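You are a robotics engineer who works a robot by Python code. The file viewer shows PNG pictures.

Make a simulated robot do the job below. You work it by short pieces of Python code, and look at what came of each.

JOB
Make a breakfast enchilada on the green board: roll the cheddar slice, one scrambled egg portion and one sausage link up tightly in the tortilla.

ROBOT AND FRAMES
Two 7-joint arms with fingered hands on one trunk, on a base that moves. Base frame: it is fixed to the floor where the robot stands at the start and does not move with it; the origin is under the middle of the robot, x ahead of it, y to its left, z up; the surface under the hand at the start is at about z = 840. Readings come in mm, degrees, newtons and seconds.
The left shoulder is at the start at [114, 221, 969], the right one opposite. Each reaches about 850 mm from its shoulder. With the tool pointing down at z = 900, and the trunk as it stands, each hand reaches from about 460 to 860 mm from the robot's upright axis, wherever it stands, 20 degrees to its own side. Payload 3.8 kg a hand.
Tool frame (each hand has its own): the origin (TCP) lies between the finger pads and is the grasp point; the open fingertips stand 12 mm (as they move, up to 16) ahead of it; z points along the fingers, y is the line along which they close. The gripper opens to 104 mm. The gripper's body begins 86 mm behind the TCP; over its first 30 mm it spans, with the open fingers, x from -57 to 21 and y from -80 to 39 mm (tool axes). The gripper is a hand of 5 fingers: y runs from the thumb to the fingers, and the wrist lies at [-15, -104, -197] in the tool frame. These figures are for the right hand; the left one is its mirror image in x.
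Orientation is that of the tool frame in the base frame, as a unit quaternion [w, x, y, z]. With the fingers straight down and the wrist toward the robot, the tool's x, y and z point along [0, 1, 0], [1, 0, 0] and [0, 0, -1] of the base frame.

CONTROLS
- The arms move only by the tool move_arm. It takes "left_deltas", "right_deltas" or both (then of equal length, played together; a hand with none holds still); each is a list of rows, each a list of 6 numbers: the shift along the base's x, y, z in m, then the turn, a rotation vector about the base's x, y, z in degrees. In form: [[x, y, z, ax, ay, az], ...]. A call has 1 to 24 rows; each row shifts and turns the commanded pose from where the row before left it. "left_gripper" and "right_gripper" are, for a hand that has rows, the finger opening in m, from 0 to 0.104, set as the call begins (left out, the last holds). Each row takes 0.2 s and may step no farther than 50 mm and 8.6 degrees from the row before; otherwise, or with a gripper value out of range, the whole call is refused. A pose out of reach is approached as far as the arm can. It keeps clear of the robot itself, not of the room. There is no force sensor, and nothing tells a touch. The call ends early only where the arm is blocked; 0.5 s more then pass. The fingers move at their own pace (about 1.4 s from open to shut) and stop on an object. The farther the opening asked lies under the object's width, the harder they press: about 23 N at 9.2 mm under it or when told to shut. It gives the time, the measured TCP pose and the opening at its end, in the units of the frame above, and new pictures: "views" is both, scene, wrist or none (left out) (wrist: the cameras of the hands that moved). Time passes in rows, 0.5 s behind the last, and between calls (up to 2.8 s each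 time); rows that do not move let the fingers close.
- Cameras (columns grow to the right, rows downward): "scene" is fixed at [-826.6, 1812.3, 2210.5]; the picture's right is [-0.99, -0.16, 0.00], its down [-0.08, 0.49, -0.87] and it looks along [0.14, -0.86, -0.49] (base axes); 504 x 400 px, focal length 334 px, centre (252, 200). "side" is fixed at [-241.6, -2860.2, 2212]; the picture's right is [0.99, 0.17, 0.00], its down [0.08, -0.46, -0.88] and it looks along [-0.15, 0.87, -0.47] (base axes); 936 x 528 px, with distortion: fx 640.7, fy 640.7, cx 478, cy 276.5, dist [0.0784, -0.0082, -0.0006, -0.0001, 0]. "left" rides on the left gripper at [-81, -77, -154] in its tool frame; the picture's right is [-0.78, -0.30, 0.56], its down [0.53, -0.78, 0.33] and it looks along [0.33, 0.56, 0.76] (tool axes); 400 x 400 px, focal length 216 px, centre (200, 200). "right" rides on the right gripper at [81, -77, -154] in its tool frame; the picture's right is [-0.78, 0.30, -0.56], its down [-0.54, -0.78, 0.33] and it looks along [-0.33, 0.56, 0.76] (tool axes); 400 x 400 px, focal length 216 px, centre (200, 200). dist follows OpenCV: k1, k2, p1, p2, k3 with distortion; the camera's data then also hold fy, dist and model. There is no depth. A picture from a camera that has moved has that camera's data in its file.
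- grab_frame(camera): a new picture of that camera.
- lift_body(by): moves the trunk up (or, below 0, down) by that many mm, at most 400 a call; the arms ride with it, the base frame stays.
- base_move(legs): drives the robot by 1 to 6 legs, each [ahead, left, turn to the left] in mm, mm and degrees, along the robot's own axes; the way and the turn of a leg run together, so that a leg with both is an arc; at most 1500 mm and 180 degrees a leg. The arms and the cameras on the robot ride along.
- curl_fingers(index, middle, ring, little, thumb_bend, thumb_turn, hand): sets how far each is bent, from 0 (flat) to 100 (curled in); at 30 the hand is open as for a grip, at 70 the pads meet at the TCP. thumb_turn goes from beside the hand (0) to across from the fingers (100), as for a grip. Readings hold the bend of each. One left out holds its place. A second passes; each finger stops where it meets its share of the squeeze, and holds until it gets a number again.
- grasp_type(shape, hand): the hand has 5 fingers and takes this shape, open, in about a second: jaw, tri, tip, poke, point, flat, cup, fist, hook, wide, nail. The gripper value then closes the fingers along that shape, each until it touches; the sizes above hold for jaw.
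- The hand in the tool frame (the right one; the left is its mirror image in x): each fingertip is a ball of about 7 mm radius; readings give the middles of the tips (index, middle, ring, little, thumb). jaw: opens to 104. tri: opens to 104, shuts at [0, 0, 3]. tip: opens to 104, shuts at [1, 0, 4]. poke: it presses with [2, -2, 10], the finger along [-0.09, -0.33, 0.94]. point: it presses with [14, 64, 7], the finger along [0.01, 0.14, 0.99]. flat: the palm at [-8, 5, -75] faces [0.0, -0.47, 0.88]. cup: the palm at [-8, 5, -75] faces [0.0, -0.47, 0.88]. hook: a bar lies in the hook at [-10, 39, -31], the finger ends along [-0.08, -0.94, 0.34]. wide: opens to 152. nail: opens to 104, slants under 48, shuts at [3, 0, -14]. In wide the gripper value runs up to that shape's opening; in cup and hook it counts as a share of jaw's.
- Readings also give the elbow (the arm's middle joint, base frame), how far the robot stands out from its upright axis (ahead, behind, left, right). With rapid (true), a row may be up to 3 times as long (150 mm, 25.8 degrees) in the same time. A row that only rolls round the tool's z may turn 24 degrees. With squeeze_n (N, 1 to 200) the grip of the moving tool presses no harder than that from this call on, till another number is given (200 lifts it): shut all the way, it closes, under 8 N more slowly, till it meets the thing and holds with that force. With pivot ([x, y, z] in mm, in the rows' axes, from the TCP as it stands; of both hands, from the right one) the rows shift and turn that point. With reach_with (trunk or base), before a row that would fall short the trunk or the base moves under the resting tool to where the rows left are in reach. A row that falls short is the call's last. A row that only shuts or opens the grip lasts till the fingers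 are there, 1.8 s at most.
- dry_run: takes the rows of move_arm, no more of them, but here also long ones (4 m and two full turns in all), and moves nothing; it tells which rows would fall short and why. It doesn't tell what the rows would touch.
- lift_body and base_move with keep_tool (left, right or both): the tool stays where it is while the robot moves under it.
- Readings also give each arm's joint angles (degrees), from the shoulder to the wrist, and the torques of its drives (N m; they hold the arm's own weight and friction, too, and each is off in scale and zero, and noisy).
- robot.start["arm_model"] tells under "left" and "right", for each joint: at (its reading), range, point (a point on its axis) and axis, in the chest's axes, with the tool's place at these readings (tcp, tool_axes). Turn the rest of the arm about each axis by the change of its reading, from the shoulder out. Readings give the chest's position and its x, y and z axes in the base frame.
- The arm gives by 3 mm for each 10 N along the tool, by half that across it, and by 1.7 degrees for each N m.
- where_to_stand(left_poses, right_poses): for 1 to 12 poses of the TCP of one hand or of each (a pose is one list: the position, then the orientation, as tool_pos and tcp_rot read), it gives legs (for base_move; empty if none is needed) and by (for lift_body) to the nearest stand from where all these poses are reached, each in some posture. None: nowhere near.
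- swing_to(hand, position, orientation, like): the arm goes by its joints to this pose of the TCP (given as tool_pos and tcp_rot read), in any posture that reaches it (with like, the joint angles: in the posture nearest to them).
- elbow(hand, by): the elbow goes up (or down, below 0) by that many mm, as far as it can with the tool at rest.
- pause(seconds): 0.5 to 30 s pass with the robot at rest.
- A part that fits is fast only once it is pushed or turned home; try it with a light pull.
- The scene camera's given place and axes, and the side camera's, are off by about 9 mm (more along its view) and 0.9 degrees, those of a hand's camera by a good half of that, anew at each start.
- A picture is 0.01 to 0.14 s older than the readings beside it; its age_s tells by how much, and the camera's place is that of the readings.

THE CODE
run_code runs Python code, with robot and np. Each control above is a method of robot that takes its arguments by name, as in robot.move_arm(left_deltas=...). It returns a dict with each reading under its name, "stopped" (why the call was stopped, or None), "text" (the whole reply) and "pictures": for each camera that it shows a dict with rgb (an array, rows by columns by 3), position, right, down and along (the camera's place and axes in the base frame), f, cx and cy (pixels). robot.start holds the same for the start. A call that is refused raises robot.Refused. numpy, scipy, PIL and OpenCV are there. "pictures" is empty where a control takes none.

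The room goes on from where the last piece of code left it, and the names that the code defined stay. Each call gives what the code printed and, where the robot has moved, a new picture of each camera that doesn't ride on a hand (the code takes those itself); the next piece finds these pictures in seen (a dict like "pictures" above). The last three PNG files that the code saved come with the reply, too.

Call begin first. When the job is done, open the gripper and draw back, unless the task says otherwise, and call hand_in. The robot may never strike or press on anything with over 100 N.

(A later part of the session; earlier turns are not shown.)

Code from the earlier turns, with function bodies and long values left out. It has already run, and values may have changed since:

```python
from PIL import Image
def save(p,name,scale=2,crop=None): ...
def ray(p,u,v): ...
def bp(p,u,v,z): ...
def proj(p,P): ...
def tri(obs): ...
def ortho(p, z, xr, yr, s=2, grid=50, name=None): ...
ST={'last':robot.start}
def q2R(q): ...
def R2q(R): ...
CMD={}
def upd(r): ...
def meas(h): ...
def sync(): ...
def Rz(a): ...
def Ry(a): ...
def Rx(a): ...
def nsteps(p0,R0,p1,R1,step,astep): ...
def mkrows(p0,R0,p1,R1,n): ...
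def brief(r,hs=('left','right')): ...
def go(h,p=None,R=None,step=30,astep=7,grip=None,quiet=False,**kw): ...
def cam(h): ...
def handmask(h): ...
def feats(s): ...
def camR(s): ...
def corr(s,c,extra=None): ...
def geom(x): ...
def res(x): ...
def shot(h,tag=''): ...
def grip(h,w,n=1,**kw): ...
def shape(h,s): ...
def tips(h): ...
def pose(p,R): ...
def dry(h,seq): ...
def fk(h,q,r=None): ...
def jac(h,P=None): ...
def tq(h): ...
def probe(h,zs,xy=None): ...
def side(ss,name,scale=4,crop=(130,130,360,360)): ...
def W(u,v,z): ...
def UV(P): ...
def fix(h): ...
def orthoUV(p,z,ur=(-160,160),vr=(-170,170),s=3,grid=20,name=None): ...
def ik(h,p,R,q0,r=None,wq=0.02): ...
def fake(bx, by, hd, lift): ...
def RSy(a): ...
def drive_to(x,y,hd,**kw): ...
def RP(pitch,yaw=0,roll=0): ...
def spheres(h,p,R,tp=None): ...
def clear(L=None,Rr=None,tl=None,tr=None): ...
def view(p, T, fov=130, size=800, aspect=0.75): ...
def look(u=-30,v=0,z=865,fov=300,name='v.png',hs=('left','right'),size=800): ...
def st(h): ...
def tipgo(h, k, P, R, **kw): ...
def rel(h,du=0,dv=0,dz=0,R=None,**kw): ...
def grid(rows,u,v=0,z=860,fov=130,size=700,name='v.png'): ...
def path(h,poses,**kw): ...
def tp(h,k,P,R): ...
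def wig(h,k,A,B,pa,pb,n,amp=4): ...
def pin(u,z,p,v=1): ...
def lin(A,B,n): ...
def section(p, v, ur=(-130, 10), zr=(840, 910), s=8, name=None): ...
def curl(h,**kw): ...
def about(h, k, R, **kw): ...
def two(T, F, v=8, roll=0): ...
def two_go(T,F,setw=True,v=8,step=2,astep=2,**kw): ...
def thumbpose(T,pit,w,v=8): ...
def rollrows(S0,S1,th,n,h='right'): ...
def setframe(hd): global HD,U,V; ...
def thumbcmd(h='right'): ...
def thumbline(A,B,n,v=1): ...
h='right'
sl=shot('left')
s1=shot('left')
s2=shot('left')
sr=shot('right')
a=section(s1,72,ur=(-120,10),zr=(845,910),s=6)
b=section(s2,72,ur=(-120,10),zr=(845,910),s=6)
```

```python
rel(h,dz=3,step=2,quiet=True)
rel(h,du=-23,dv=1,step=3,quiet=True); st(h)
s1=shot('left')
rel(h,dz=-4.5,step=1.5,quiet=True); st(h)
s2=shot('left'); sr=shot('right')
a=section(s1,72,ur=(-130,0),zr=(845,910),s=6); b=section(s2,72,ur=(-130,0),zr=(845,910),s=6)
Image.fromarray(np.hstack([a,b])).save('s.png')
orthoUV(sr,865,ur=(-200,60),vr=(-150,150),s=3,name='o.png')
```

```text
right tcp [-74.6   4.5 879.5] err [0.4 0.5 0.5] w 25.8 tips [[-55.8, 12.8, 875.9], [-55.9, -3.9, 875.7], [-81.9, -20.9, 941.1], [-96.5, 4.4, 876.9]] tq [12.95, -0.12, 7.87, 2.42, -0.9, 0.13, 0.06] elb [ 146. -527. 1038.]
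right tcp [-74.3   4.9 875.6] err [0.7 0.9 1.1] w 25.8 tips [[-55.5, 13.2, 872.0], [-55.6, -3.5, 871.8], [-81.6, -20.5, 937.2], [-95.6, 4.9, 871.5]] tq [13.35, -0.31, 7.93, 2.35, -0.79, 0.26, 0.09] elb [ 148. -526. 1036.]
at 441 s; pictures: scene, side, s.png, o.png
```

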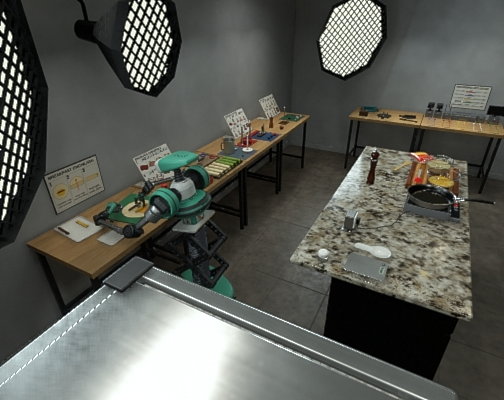

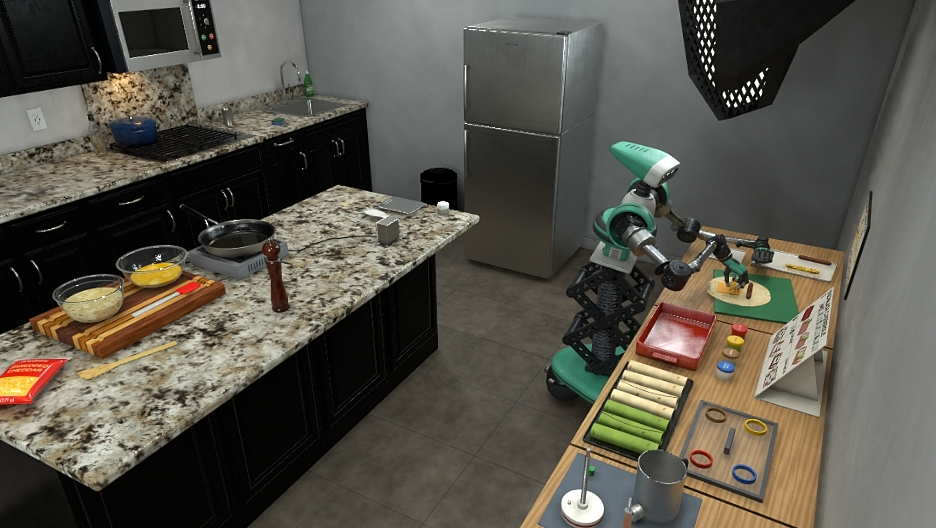

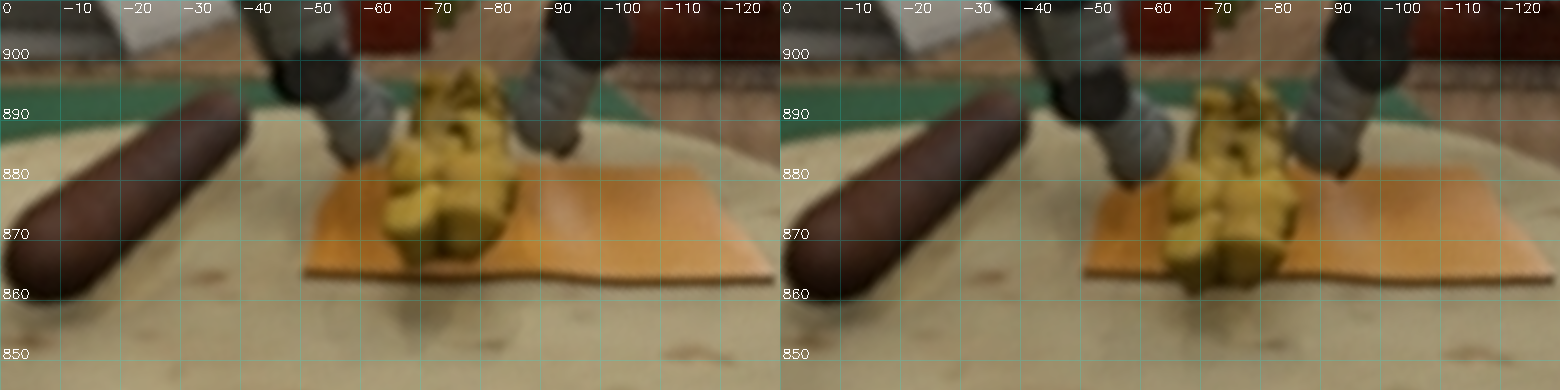

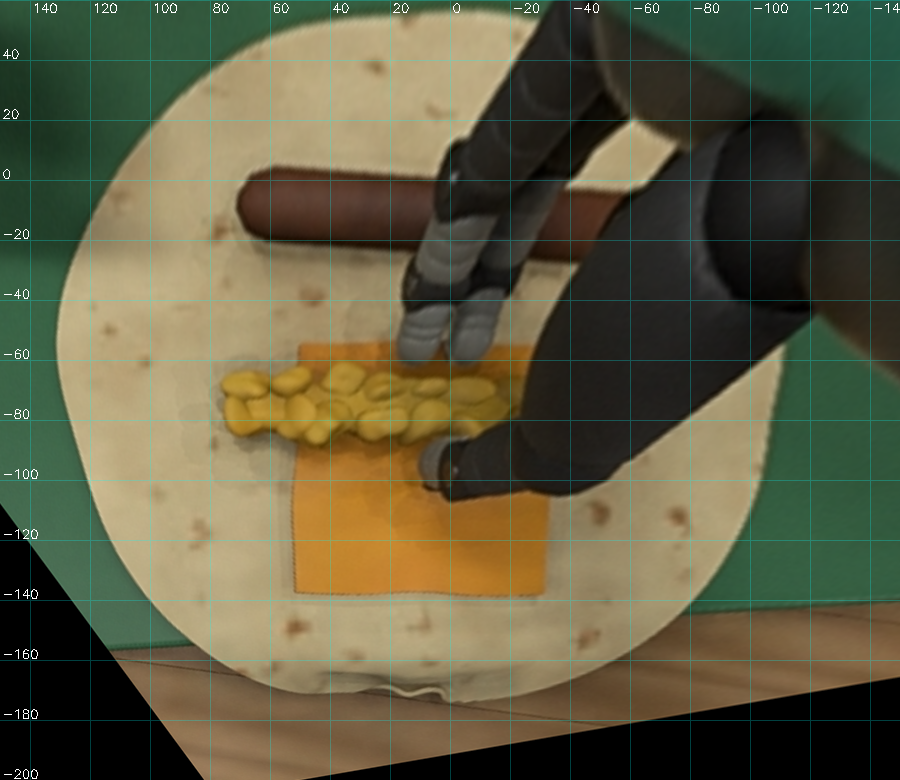

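```python
rel(h,dz=-1,step=1,quiet=True); st(h)
grip(h,36,3); st(h)
rel(h,dz=25,step=5,quiet=True); fix(h)
s1=shot('left')
R=RP(10)
grip(h,50,2)
tipgo(h,[0,1],W(-75,4,890),R,quiet=True); fix(h); st(h)
for z in (884,882,880.5,879,877.5,876):
    tipgo(h,[0,1],W(-75,4,z),R,step=2,quiet=True); st(h)
    if UV(meas(h)[0])[2]-CMD[h][0][2]>1.3: break
s2=shot('left'); sr=shot('right')
a=section(s1,72,ur=(-130,0),zr=(845,910),s=6); b=section(s2,4,ur=(-130,0),zr=(845,910),s=6)
Image.fromarray(np.hstack([a,b])).save('s.png')
```

```text
right tcp [-74.    4.9 875.1] err [1.  0.9 1.6] w 25.8 tips [[-55.2, 13.1, 871.5], [-55.3, -3.6, 871.3], [-81.2, -20.5, 936.7], [-95.3, 4.8, 871.0]] tq [12.86, -0.33, 7.69, 2.29, -0.77, 0.27, -0.01] elb [ 143. -528. 1035.]
right tcp [-74.    4.9 875.2] err [1.  0.9 1.7] w 34.8 tips [[-49.7, 14.1, 871.2], [-48.7, -4.1, 871.0], [-80.5, -20.3, 929.1], [-99.3, 4.8, 871.9]] tq [12.95, 0.07, 7.59, 2.19, -0.72, 0.19, 0.0] elb [ 146. -527. 1037.]
right tcp [-105.8    3.5  898.3] err [0. 0. 0.] w 48.1 tips [[-74.4, 12.1, 889.2], [-75.7, -6.3, 889.4], [-102.6, -21.1, 952.8], [-138.6, 4.3, 901.0]] tq [13.74, -0.42, 7.78, 1.46, -0.4, 0.08, -0.05] elb [ 154. -523. 1049.]
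right tcp [-105.4    5.5  893.8] err [0.4 1.2 0.9] w 47.9 tips [[-75.3, 13.6, 884.5], [-75.1, -4.0, 885.3], [-102.7, -19.4, 948.2], [-138.3, 6.0, 896.0]] tq [11.73, 0.78, 6.34, 1.63, -0.36, 0.08, -0.08] elb [ 152. -526. 1048.]
right tcp [-103.5    3.8  893.6] err [ 1.6 -0.9  2.4] w 50.0 tips [[-73.4, 12.4, 885.4], [-73.2, -5.7, 885.2], [-101.0, -21.1, 948.0], [-136.4, 4.3, 895.7]] tq [11.28, 0.4, 6.09, 2.09, -0.25, 0.1, 0.04] elb [ 152. -526. 1048.]
at 449 s; pictures: scene, side, s.png
```

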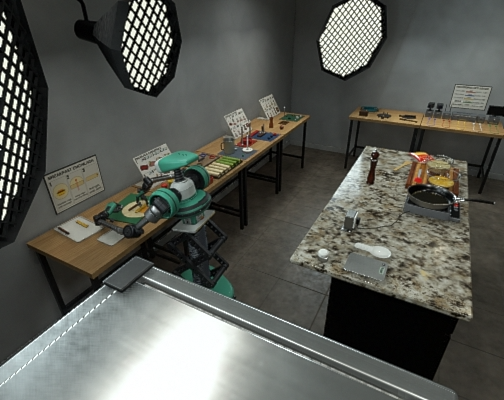

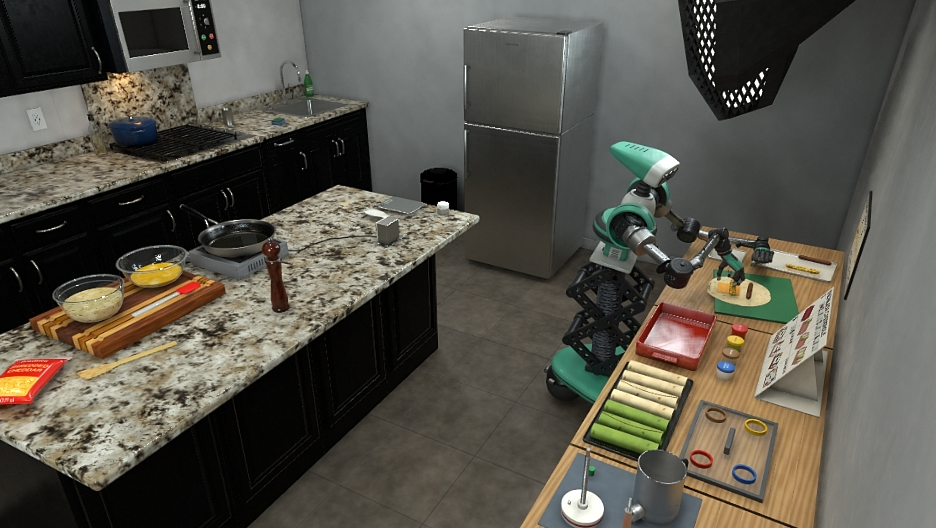

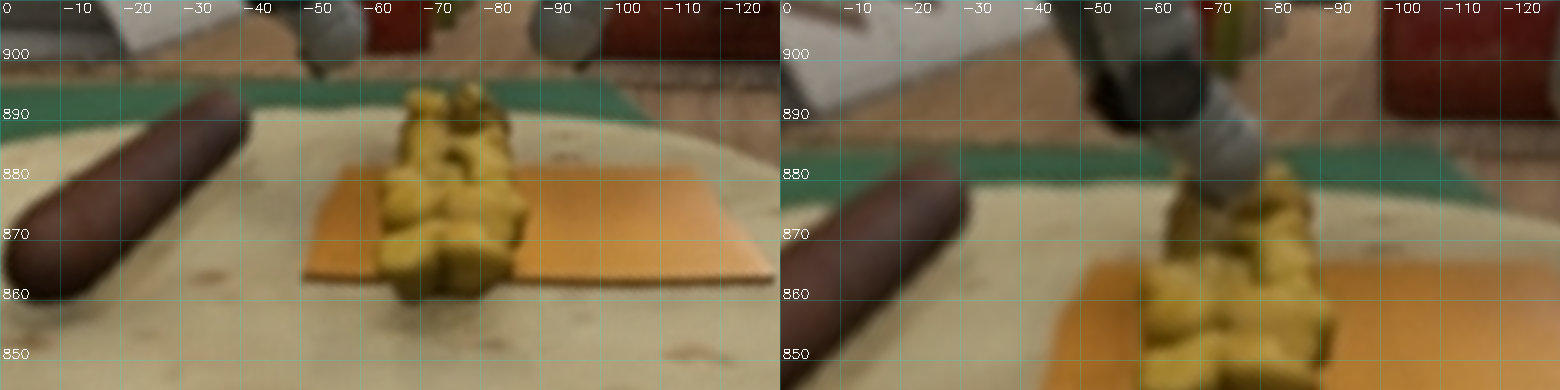

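```python
def touch(u,v,z0,z1,R,k=[0,1],dz=0.8,thr=0.9):
    tipgo(h,k,W(u,v,z0),R,step=4,quiet=True); 
    q0=np.array(ST['last'][h+'_joint torques']); e0=meas(h)[0][2]-CMD[h][0][2]
    z=z0; out=[]
    while z>z1:
        rel(h,dz=-dz,step=1,quiet=True); z-=dz
        q=np.array(ST['last'][h+'_joint torques']); T=UV(tips(h))[k]; T=T.mean(0) if T.ndim>1 else T
        d=(q0[0]-q[0]+q0[2]-q[2])/2
        out.append((round(z,1),np.round(T[[0,2]],1).tolist(),round(d,2)))
        if d>thr: break
    print(out)
    rel(h,dz=z0-z,step=3,quiet=True)
rel(h,dz=7,step=3,quiet=True); fix(h)
touch(-85,4,888,879,RP(10))
touch(-65,4,888,879,RP(10))
s2=shot('left')
section(s2,72,ur=(-130,0),zr=(845,910),s=6,name='s.png');
```

```text
[(887.2, [-85.1, 886.5], np.float64(0.31)), (886.4, [-86.5, 886.7], np.float64(-0.29)), (885.6, [-87.6, 886.0], np.float64(-0.16)), (884.8, [-87.6, 884.6], np.float64(0.77)), (884.0, [-88.1, 883.5], np.float64(1.08))]
[(887.2, [-66.2, 885.5], np.float64(-0.01)), (886.4, [-67.3, 884.3], np.float64(0.04)), (885.6, [-67.1, 883.9], np.float64(0.19)), (884.8, [-66.7, 883.7], np.float64(0.12)), (884.0, [-67.9, 884.3], np.float64(1.07))]
at 458 s; pictures: scene, side, s.png
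```

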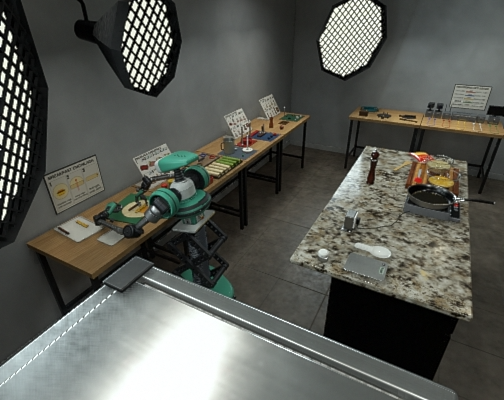

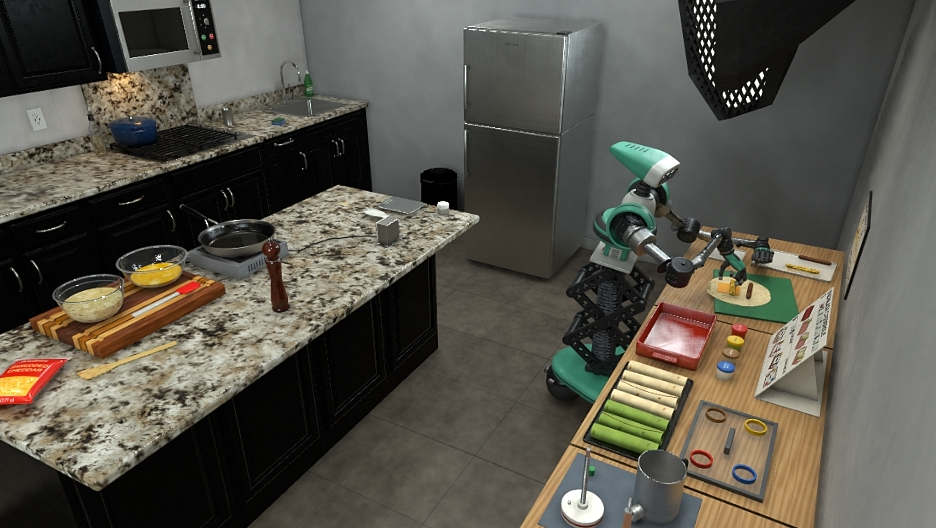

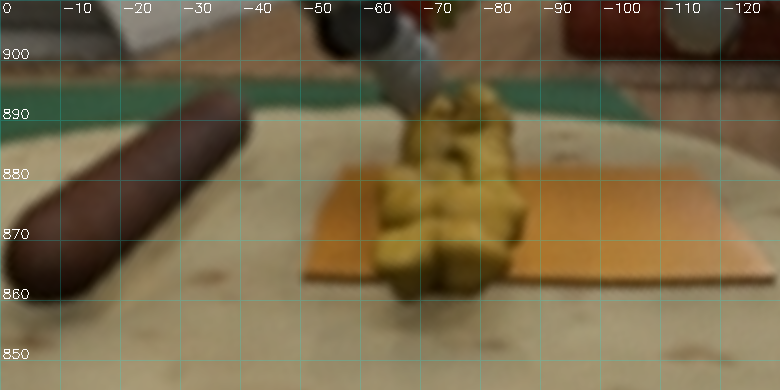

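```python
rel(h,dz=12,step=4,quiet=True); fix(h)
go(h,W(-75,4,900),RP(-6),grip=40,quiet=True); grip(h,40,2); fix(h); st(h)
go(h,W(-75,4,874),RP(-6),step=4,quiet=True); st(h)
grip(h,0,1,squeeze_n=3); grip(h,0,3); st(h)
rel(h,dz=5,step=2,quiet=True)
rel(h,du=24,step=3,quiet=True); st(h)
rel(h,dz=-5.5,step=1.5,quiet=True); st(h)
s1=shot('left')
grip(h,36,3); st(h)
rel(h,dz=30,step=5,quiet=True); fix(h)
go(h,W(-9,0,915),RP(0,-3),grip=32,quiet=True); st(h)
s2=shot('left'); sr=shot('right')
a=section(s1,72,ur=(-120,10),zr=(845,910),s=6); b=section(s2,72,ur=(-120,10),zr=(845,910),s=6)
Image.fromarray(np.hstack([a,b])).save('s.png')
orthoUV(sr,863,ur=(-180,80),vr=(-150,150),s=3,name='o.png');
```

```text
right tcp [-74.1   4.  900.4] err [0. 0. 0.] w 39.7 tips [[-47.2, 12.7, 899.4], [-46.2, -3.9, 899.4], [-86.3, -20.7, 953.5], [-101.5, 3.6, 893.9]] tq [12.79, -0.1, 7.42, 2.08, -0.75, 0.16, 0.0] elb [ 141. -532. 1042.]
right tcp [-76.7   2.1 871.6] err [-1.7 -1.9 -2.4] w 39.7 tips [[-49.8, 10.8, 870.3], [-48.8, -5.8, 870.2], [-88.2, -22.7, 924.8], [-104.1, 1.6, 865.4]] tq [13.14, 0.2, 7.83, 2.2, -0.7, 0.13, -0.04] elb [ 137. -532. 1033.]
right tcp [-76.5   2.  872.1] err [-1.5 -2.  -1.9] w 25.1 tips [[-56.3, 11.6, 870.2], [-56.0, -6.0, 870.8], [-88.4, -22.5, 931.8], [-97.6, 1.6, 866.7]] tq [12.61, 0.48, 7.47, 2.47, -0.79, 0.17, -0.01] elb [ 137. -532. 1033.]
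right tcp [-53.1   3.5 877.7] err [-2.1 -0.5 -1.3] w 25.7 tips [[-33.0, 13.1, 875.8], [-34.4, -4.5, 875.8], [-65.0, -21.1, 937.4], [-73.4, 5.2, 872.3]] tq [13.82, -0.29, 8.18, 2.43, -0.8, 0.31, -0.01] elb [ 143. -529. 1037.]
right tcp [-52.9   4.9 872.3] err [-1.9  0.9 -1.2] w 26.2 tips [[-32.7, 14.4, 870.4], [-34.1, -3.2, 870.4], [-64.8, -19.7, 932.0], [-74.7, 5.7, 867.8]] tq [12.66, 0.4, 7.35, 1.99, -0.74, 0.19, 0.04] elb [ 144. -525. 1034.]
right tcp [-53.    4.7 872.2] err [-2.   0.7 -1.3] w 35.8 tips [[-29.2, 13.7, 870.5], [-27.4, -2.8, 870.3], [-65.3, -20.3, 929.1], [-78.3, 4.5, 866.7]] tq [12.97, 0.09, 7.7, 2.41, -0.78, 0.19, -0.02] elb [ 144. -525. 1034.]
right tcp [-7.30e+00 -9.00e-01  9.16e+02] err [ 1.7 -0.9  1. ] w 32.7 tips [[16.9, 6.9, 912.5], [15.7, -11.2, 911.8], [-15.3, -25.4, 971.7], [-30.4, 0.5, 912.6]] tq [14.64, 0.59, 8.19, 2.16, -0.72, 0.31, 0.07] elb [ 174. -506. 1056.]
at 473 s; pictures: scene, side, s.png, o.png
```

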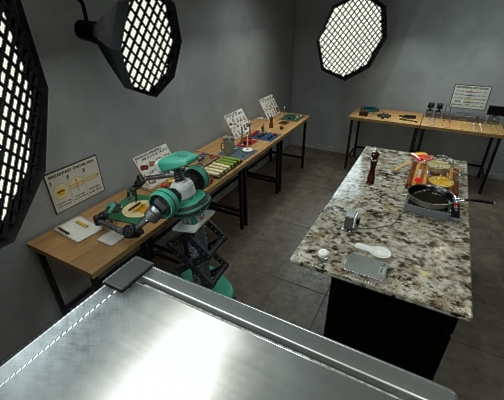

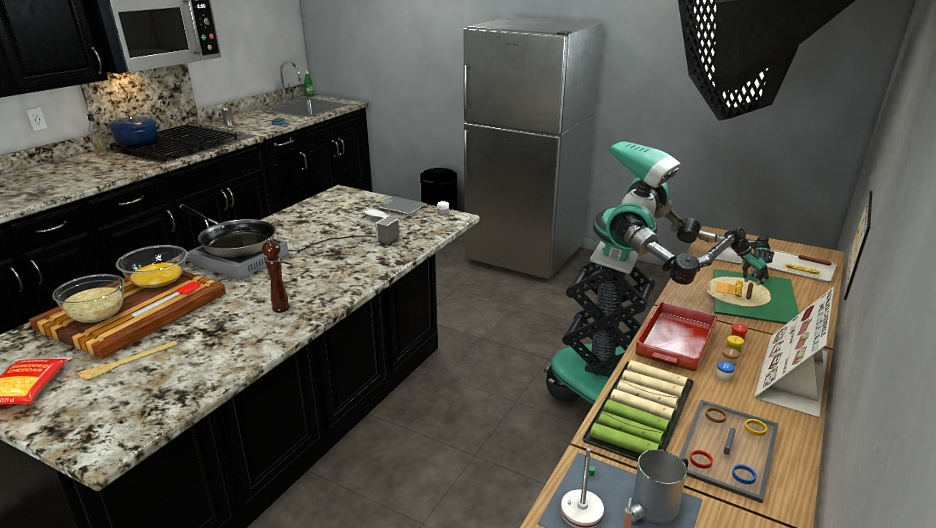

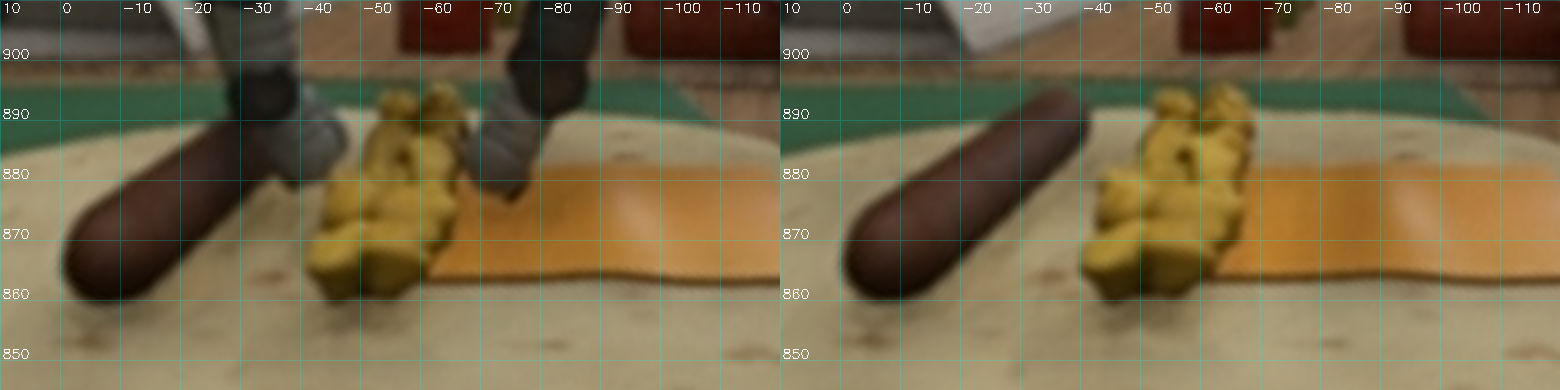

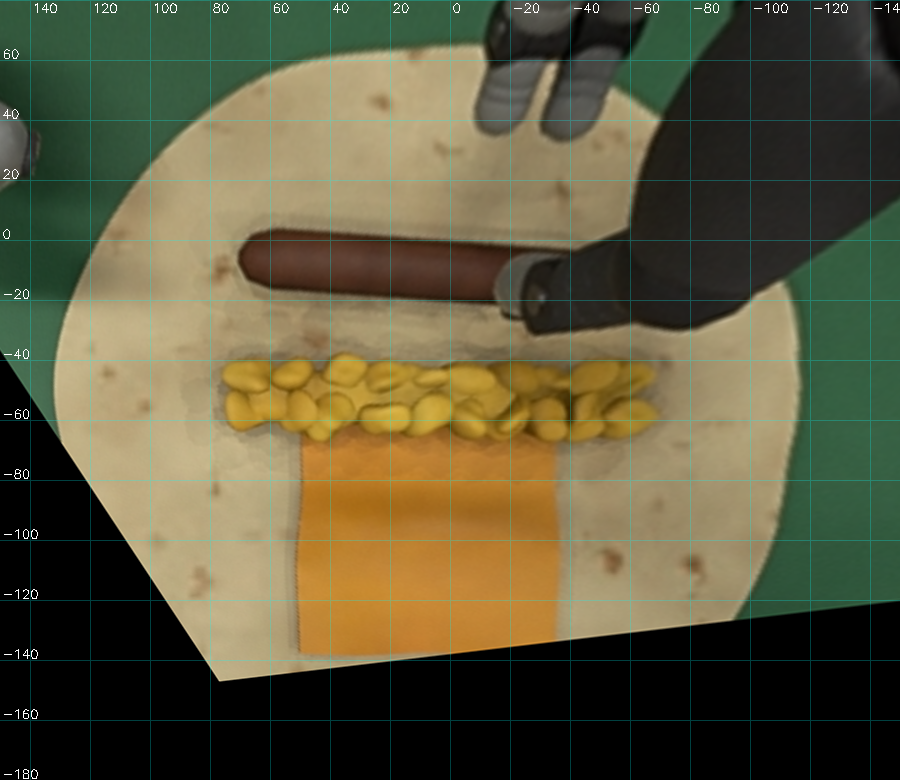

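```python
fix(h)
p,R=pin(-7.5,890,11,v=0); R=RP(11,-3)
go(h,p,R,grip=28,quiet=True); fix(h); st(h)
p,_=pin(-7.5,865.5,11,v=0)
go(h,p,R,step=3,quiet=True); st(h)
grip(h,0,1,squeeze_n=3); grip(h,0,3); st(h)
s1=shot('left')
rel(h,dz=30,step=4,quiet=True); st(h)
s2=shot('left'); sr=shot('right')
a=section(s1,72,ur=(-100,30),zr=(845,915),s=6); b=section(s2,72,ur=(-100,30),zr=(845,915),s=6)
Image.fromarray(np.hstack([a,b])).save('s.png')
orthoUV(sr,893,ur=(-140,80),vr=(-150,150),s=3,name='o.png');
```

```text
right tcp [ -9.2   1.6 891.9] err [0. 0. 0.] w 29.0 tips [[11.7, 9.9, 883.7], [10.7, -9.2, 883.5], [-6.2, -23.7, 947.8], [-30.8, 2.7, 893.4]] tq [16.28, -0.43, 8.04, 2.18, -0.38, 0.13, -0.09] elb [ 186. -492. 1051.]
right tcp [ -5.1  -1.4 868.7] err [ 1.7 -1.4 -0.2] w 28.9 tips [[15.8, 6.7, 860.6], [14.7, -12.4, 860.5], [-2.7, -26.4, 924.8], [-26.4, 0.0, 869.9]] tq [14.45, -0.41, 7.52, 2.14, -0.19, 0.13, -0.06] elb [ 182. -490. 1046.]
right tcp [-7.300e+00 -3.000e-01  8.679e+02] err [-0.4 -0.3 -1. ] w 17.0 tips [[7.3, 6.7, 861.3], [4.5, -10.0, 861.6], [-3.1, -25.4, 929.5], [-25.9, 1.1, 868.9]] tq [15.67, -0.04, 7.65, 2.34, -0.49, 0.23, -0.02] elb [ 182. -490. 1046.]
right tcp [ -6.   -2.2 898.4] err [ 0.8 -2.2 -0.5] w 17.0 tips [[8.6, 4.8, 891.8], [7.7, -11.8, 891.6], [-1.8, -27.2, 960.0], [-24.6, -0.8, 899.4]] tq [16.27, -0.71, 8.18, 2.11, -0.39, 0.14, -0.01] elb [ 186. -494. 1058.]
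at 480 s; pictures: scene, side, s.png, o.png
```

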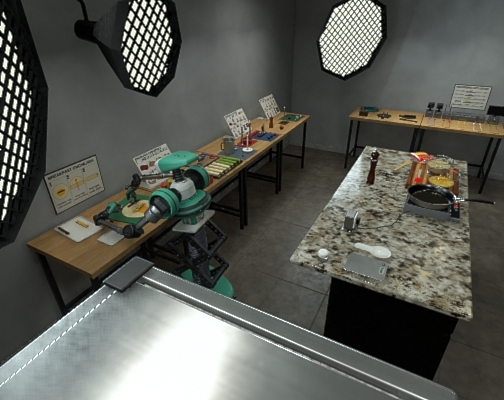

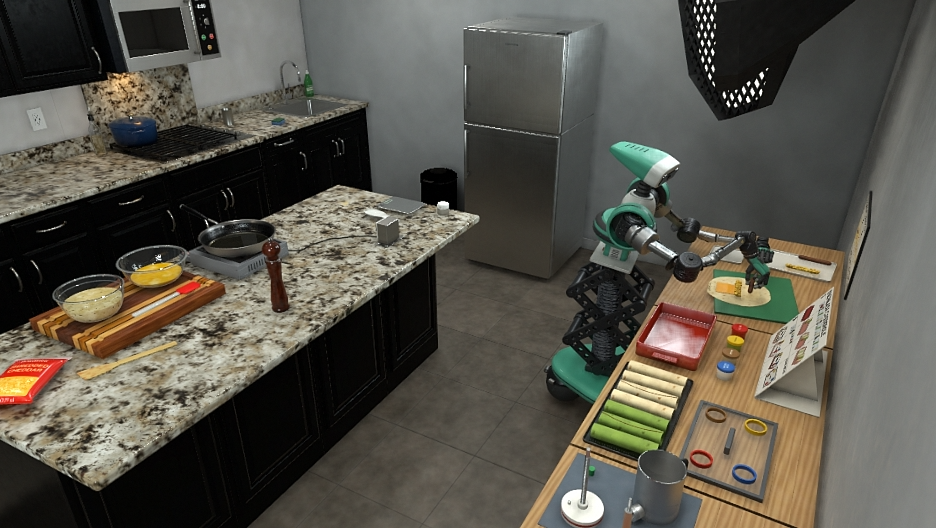

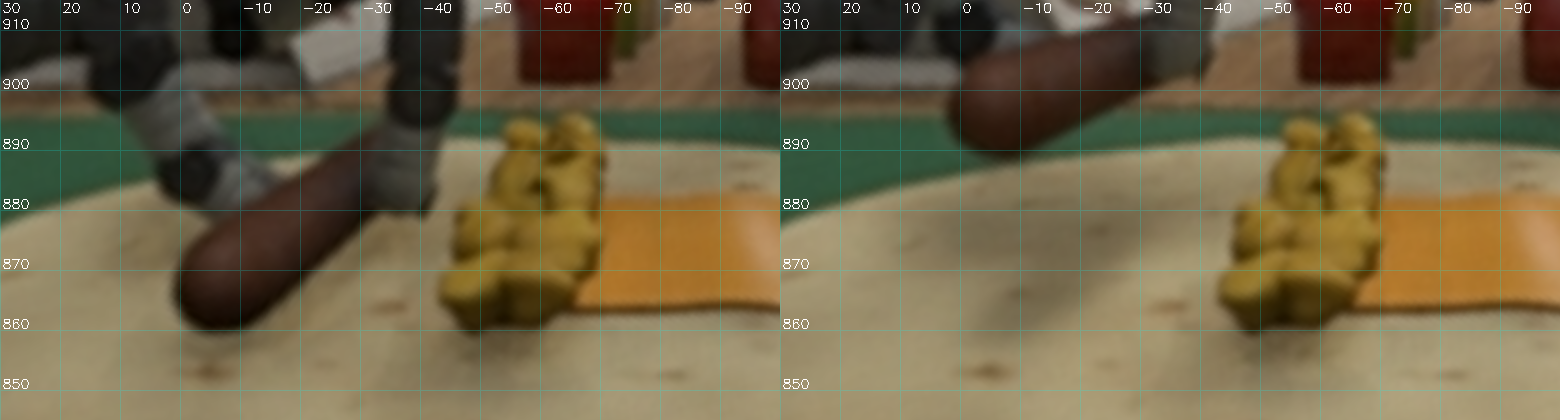

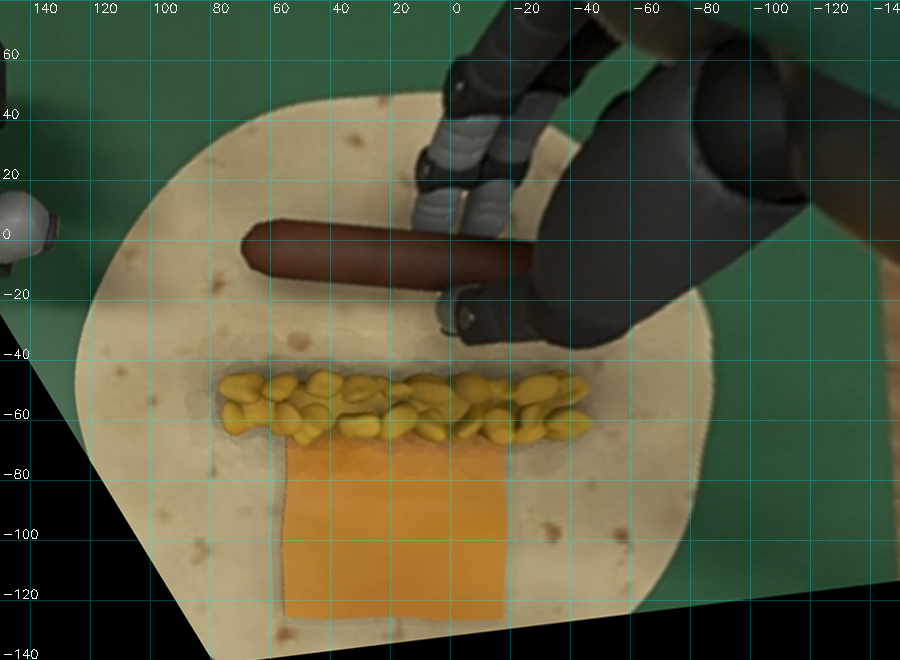

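```python
fix(h)
rel(h,dz=8,quiet=True)
go(h,W(-104,3,903),RP(3,2.5),step=12,quiet=True); fix(h); st(h)
go(h,W(-104.5,3,878),RP(3,2.5),step=4,quiet=True); st(h)
go('left',W(-10,125,912),RP(-55,-90),quiet=True); st('left')
s2=shot('left'); sr=shot('right')
section(s2,72,ur=(-160,-20),zr=(845,915),s=6,name='s.png')
orthoUV(sr,872,ur=(-200,20),vr=(-150,150),s=3,name='o.png');
```

```text
right tcp [-104.6    4.8  902.5] err [0. 0. 0.] w 17.0 tips [[-90.2, 13.3, 897.8], [-89.3, -3.3, 897.5], [-105.8, -20.3, 964.2], [-123.3, 4.3, 901.1]] tq [12.59, 0.49, 7.49, 2.26, -0.66, 0.31, -0.05] elb [ 148. -532. 1047.]
right tcp [-103.5    1.7  879. ] err [ 1.  -1.3  1. ] w 17.0 tips [[-89.0, 10.1, 874.4], [-88.2, -6.5, 874.2], [-105.4, -23.0, 940.8], [-122.1, 1.2, 877.4]] tq [12.63, 0.84, 7.55, 2.76, -0.73, 0.25, 0.02] elb [ 135. -532. 1038.]
left tcp [-10.4 125.4 912.7] err [-0.4  0.4  0.7] w 0.0 tips [[-15.9, 175.8, 940.7], [-1.0, 176.7, 940.4], [14.0, 182.0, 941.8], [-30.7, 130.7, 938.4]] tq [14.09, 1.2, 4.6, 4.63, 1.26, -0.09, 0.12] elb [259. 174. 934.]
at 485 s; pictures: scene, side, s.png, o.png
```

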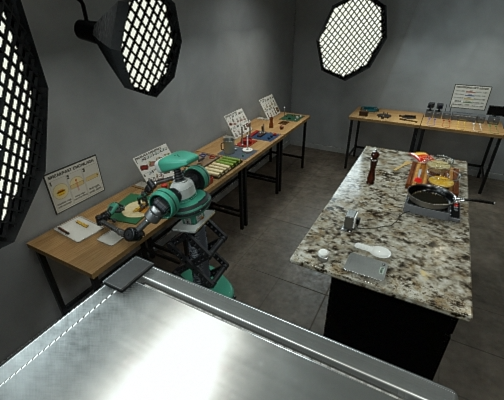

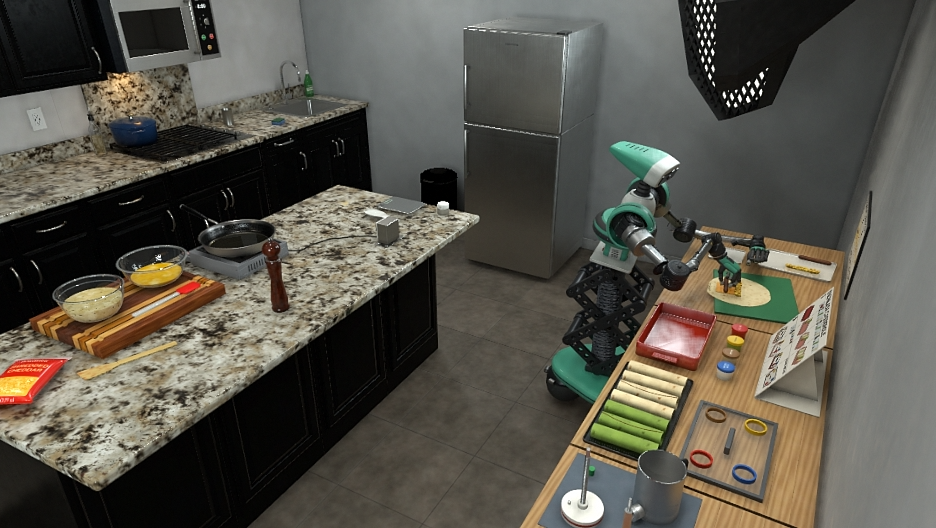

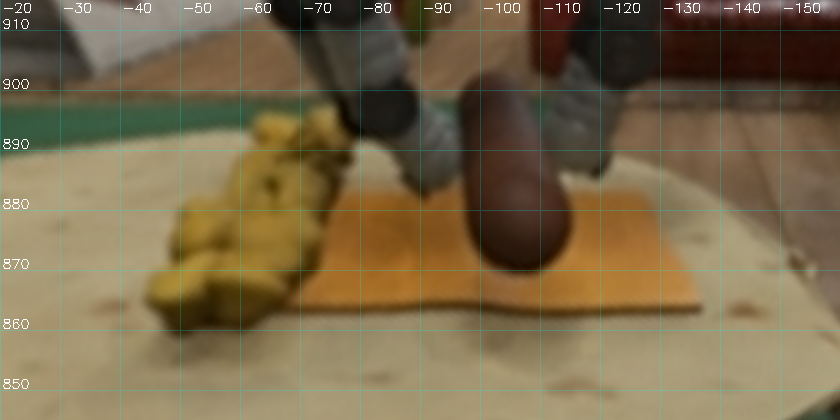

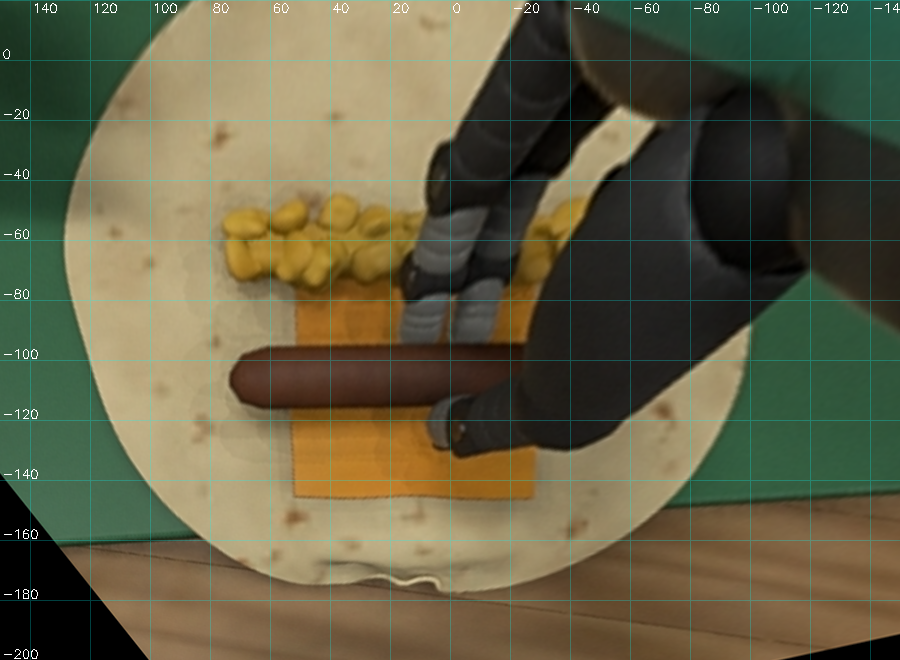

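```python
go(h,W(-109,4,873),RP(-4,2.5),step=2,astep=2,quiet=True); st(h)
rel(h,dz=-1.5,step=1,quiet=True); st(h)
s1=shot('left')
grip(h,25,3); st(h)
rel(h,dz=28,du=-1,step=4,quiet=True); fix(h); st(h)
upd(robot.pause(seconds=1))
s2=shot('left'); sr=shot('right')
a=section(s1,72,ur=(-160,-30),zr=(845,915),s=6); b=section(s2,72,ur=(-160,-30),zr=(845,915),s=6)
Image.fromarray(np.hstack([a,b])).save('s.png')
orthoUV(sr,864,ur=(-200,20),vr=(-150,150),s=3,name='o.png');
```

```text
right tcp [-109.     2.6  873.8] err [-0.  -1.4  0.8] w 17.0 tips [[-94.0, 11.1, 871.1], [-93.2, -5.5, 870.9], [-118.5, -22.6, 934.7], [-127.3, 2.2, 869.9]] tq [11.51, 0.73, 7.36, 2.54, -0.87, 0.28, -0.01] elb [ 126. -542. 1038.]
right tcp [-110.3    5.   871.9] err [-1.3  1.   0.4] w 17.0 tips [[-95.3, 13.4, 869.2], [-94.5, -3.2, 869.0], [-119.7, -20.2, 932.9], [-128.5, 4.5, 868.0]] tq [11.62, 0.19, 7.31, 2.22, -0.86, 0.12, 0.0] elb [ 127. -544. 1032.]
right tcp [-110.3    4.9  872.2] err [-1.3  0.9  0.7] w 23.6 tips [[-89.7, 14.0, 869.3], [-89.4, -3.1, 870.0], [-120.0, -19.9, 926.3], [-130.4, 4.2, 867.9]] tq [11.74, 0.19, 7.48, 2.55, -0.8, 0.16, 0.02] elb [ 127. -544. 1032.]
right tcp [-108.4    2.9  900.1] err [0. 0. 0.] w 23.6 tips [[-87.9, 12.0, 897.2], [-87.6, -5.1, 897.9], [-118.2, -22.1, 954.2], [-128.6, 2.2, 895.8]] tq [12.56, -0.16, 7.34, 2.14, -0.68, 0.08, -0.01] elb [ 130. -540. 1044.]
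at 491 s; pictures: scene, side, s.png, o.png
```

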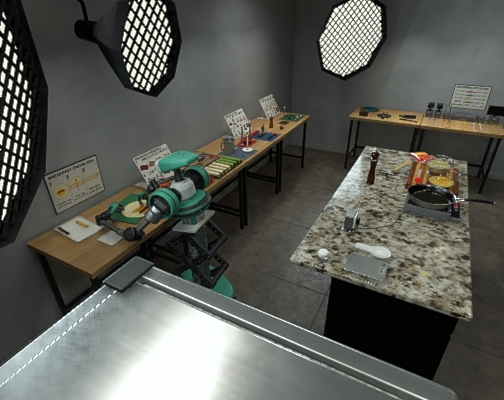

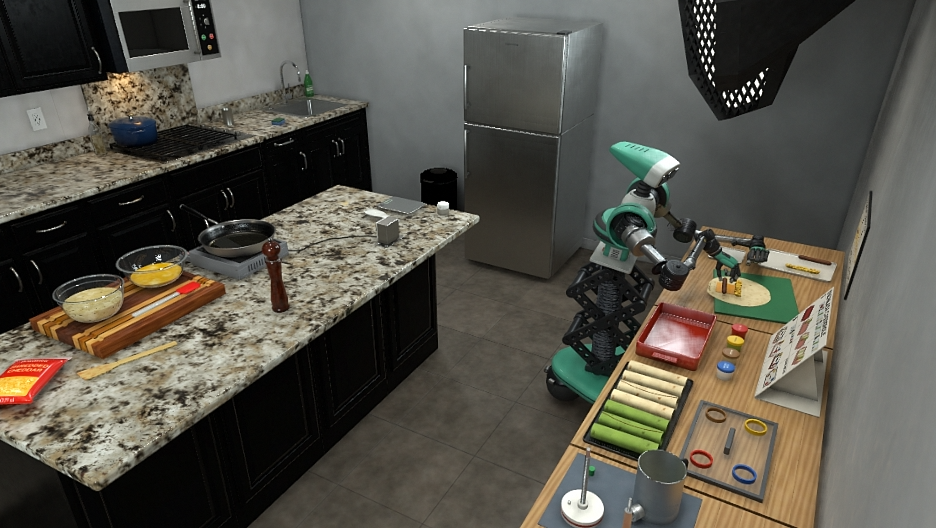

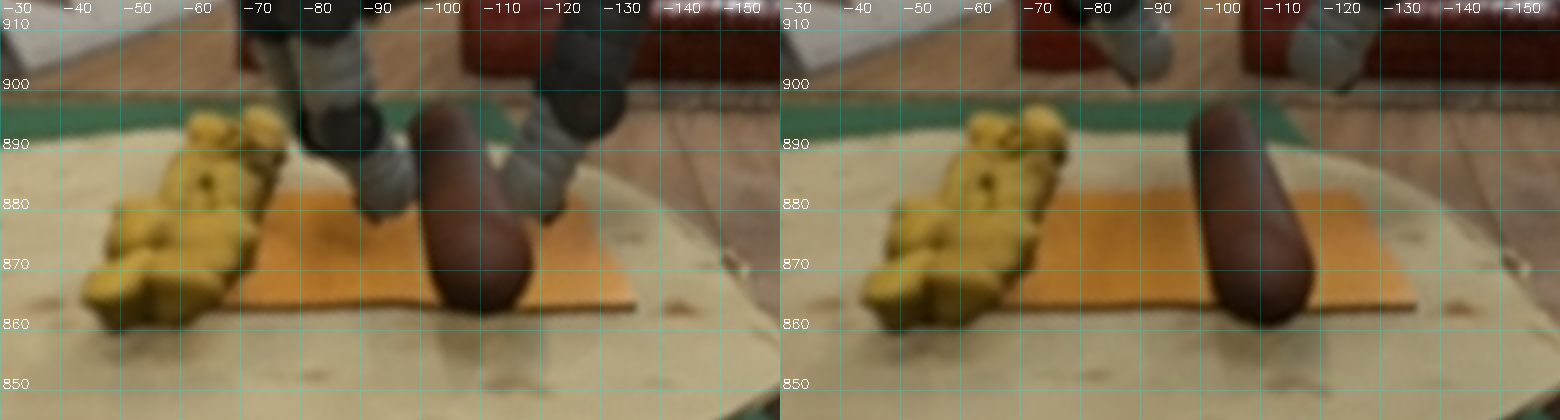

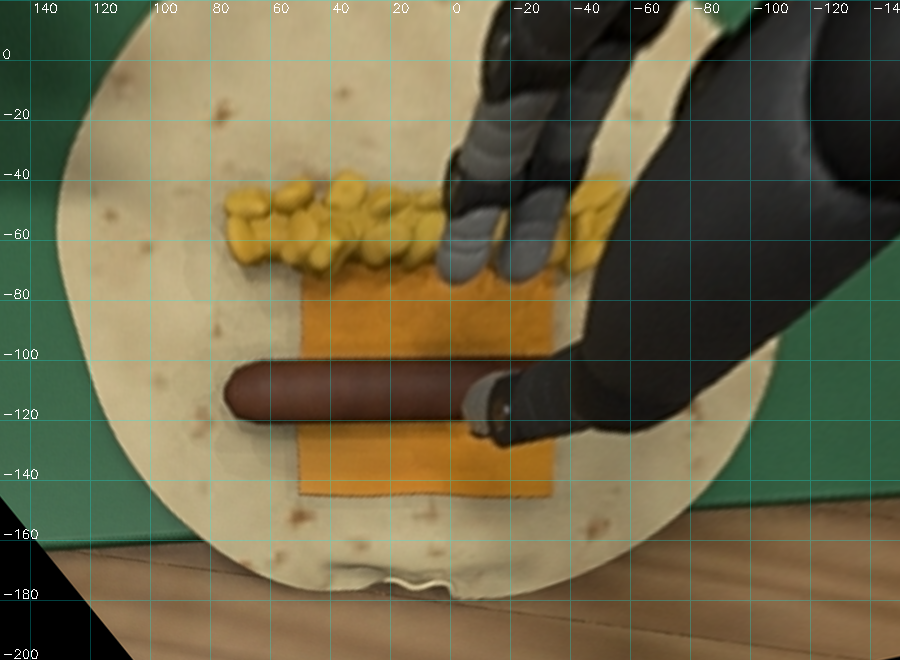

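```python
print(ST['last']['right_joint angles'], [j['range'] for j in robot.start['arm_model']['right']['joints']] if 'joints' in robot.start['arm_model']['right'] else robot.start['arm_model']['right'].keys())
ps=[(W(-150,4,900),RP(-15)),thumbpose((-192,860),-24,18,4),thumbpose((-190,849),-24,18,4),thumbpose((-165,849),-28,18,4)]
print(dry(h,ps))
print(ST['last']['robot x, y, heading'],ST['last']['stands out'])
```

```text
[74.0, 42.2, -74.7, 127.9, 34.4, -89.0, 74.2] dict_keys(['at', 'range', 'point', 'axis', 'slides', 'tcp', 'tool_axes'])
every row is in reach
right fingertips at the last pose, as now bent (base frame): [[374.0, -238.0, 865.0], [370.0, -255.0, 865.0], [317.0, -261.0, 905.0], [311.0, -271.0, 910.0], [336.0, -239.0, 847.0]]
{'stopped': None, 'text': 'every row is in reach\nright fingertips at the last pose, as now bent (base frame): [[374.0, -238.0, 865.0], [370.0, -255.0, 865.0], [317.0, -261.0, 905.0], [311.0, -271.0, 910.0], [336.0, -239.0, 847.0]]', 'every row is in reach': '', 'right fingertips at the last pose, as now bent (base frame)': [[374.0, -238.0, 865.0], [370.0, -255.0, 865.0], [317.0, -261.0, 905.0], [311.0, -271.0, 910.0], [336.0, -239.0, 847.0]], 'pictures': {}}
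[-44.9, -91.8, -13.2] [617.0, 347.0, 401.0, 455.0]
at 491 s; pictures: scene, side
```

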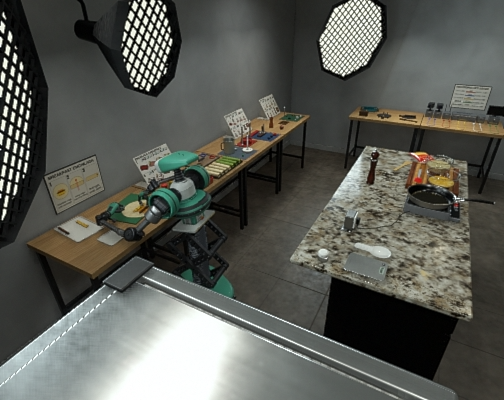

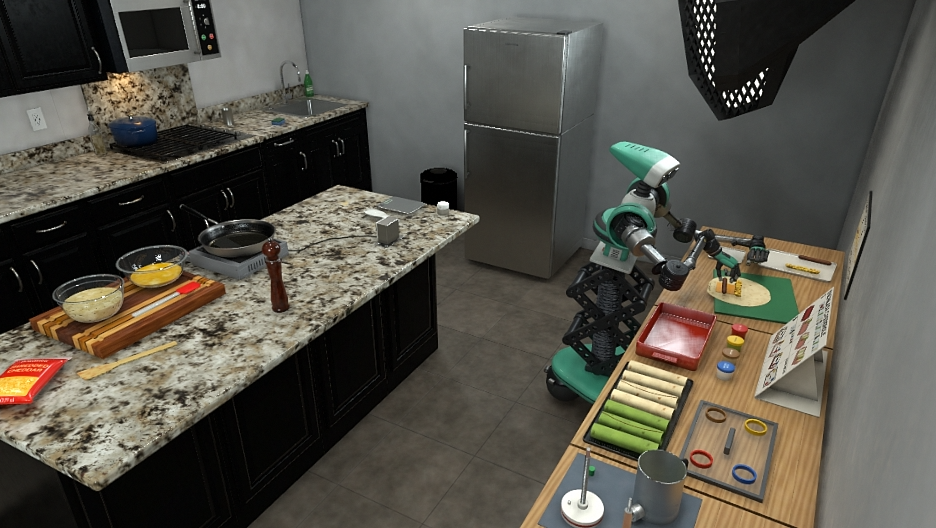

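```python
print(robot.start['arm_model']['right']['range'])
go(h,W(-150,4,900),RP(-14),grip=18,step=12,astep=4,quiet=True); st(h); print(ST['last']['right_joint angles'])
go(h,*thumbpose((-190,872),-24,18,4),step=8,astep=3,quiet=True); st(h); print(ST['last']['right_joint angles'])
print(clear())
s2=shot('left'); sr=shot('right')
grid([[s2,sr]],-160,0,860,fov=150,size=800)
```

```text
[[-66.0, 170.0], [-23.0, 147.0], [-147.0, 147.0], [2.0, 144.0], [-164.0, 164.0], [-115.0, 115.0], [-172.0, 172.0]]
right tcp [-151.8    4.2  901.4] err [-1.8  0.2  1.4] w 19.0 tips [[-135.1, 12.5, 901.1], [-135.1, -4.4, 901.6], [-171.7, -19.9, 953.0], [-167.3, 4.4, 894.7]] tq [10.78, 0.01, 6.62, 2.71, -0.86, 0.09, -0.07] elb [ 122. -546. 1035.]
[71.3, 43.6, -81.4, 139.8, 17.6, -95.9, 84.2]
right tcp [-172.7    5.3  884.9] err [3.5 1.3 3.8] w 19.0 tips [[-156.2, 13.6, 887.0], [-155.5, -3.7, 888.0], [-199.7, -19.2, 932.9], [-187.1, 5.5, 876.1]] tq [8.83, 0.75, 5.48, 3.28, -1.06, 0.05, 0.05] elb [ 107. -545. 1016.]
[67.2, 44.4, -90.3, 143.9, -1.1, -97.6, 89.0]
(151, 32, 4, 886, 861)
at 494 s; pictures: scene, side, v.png
```

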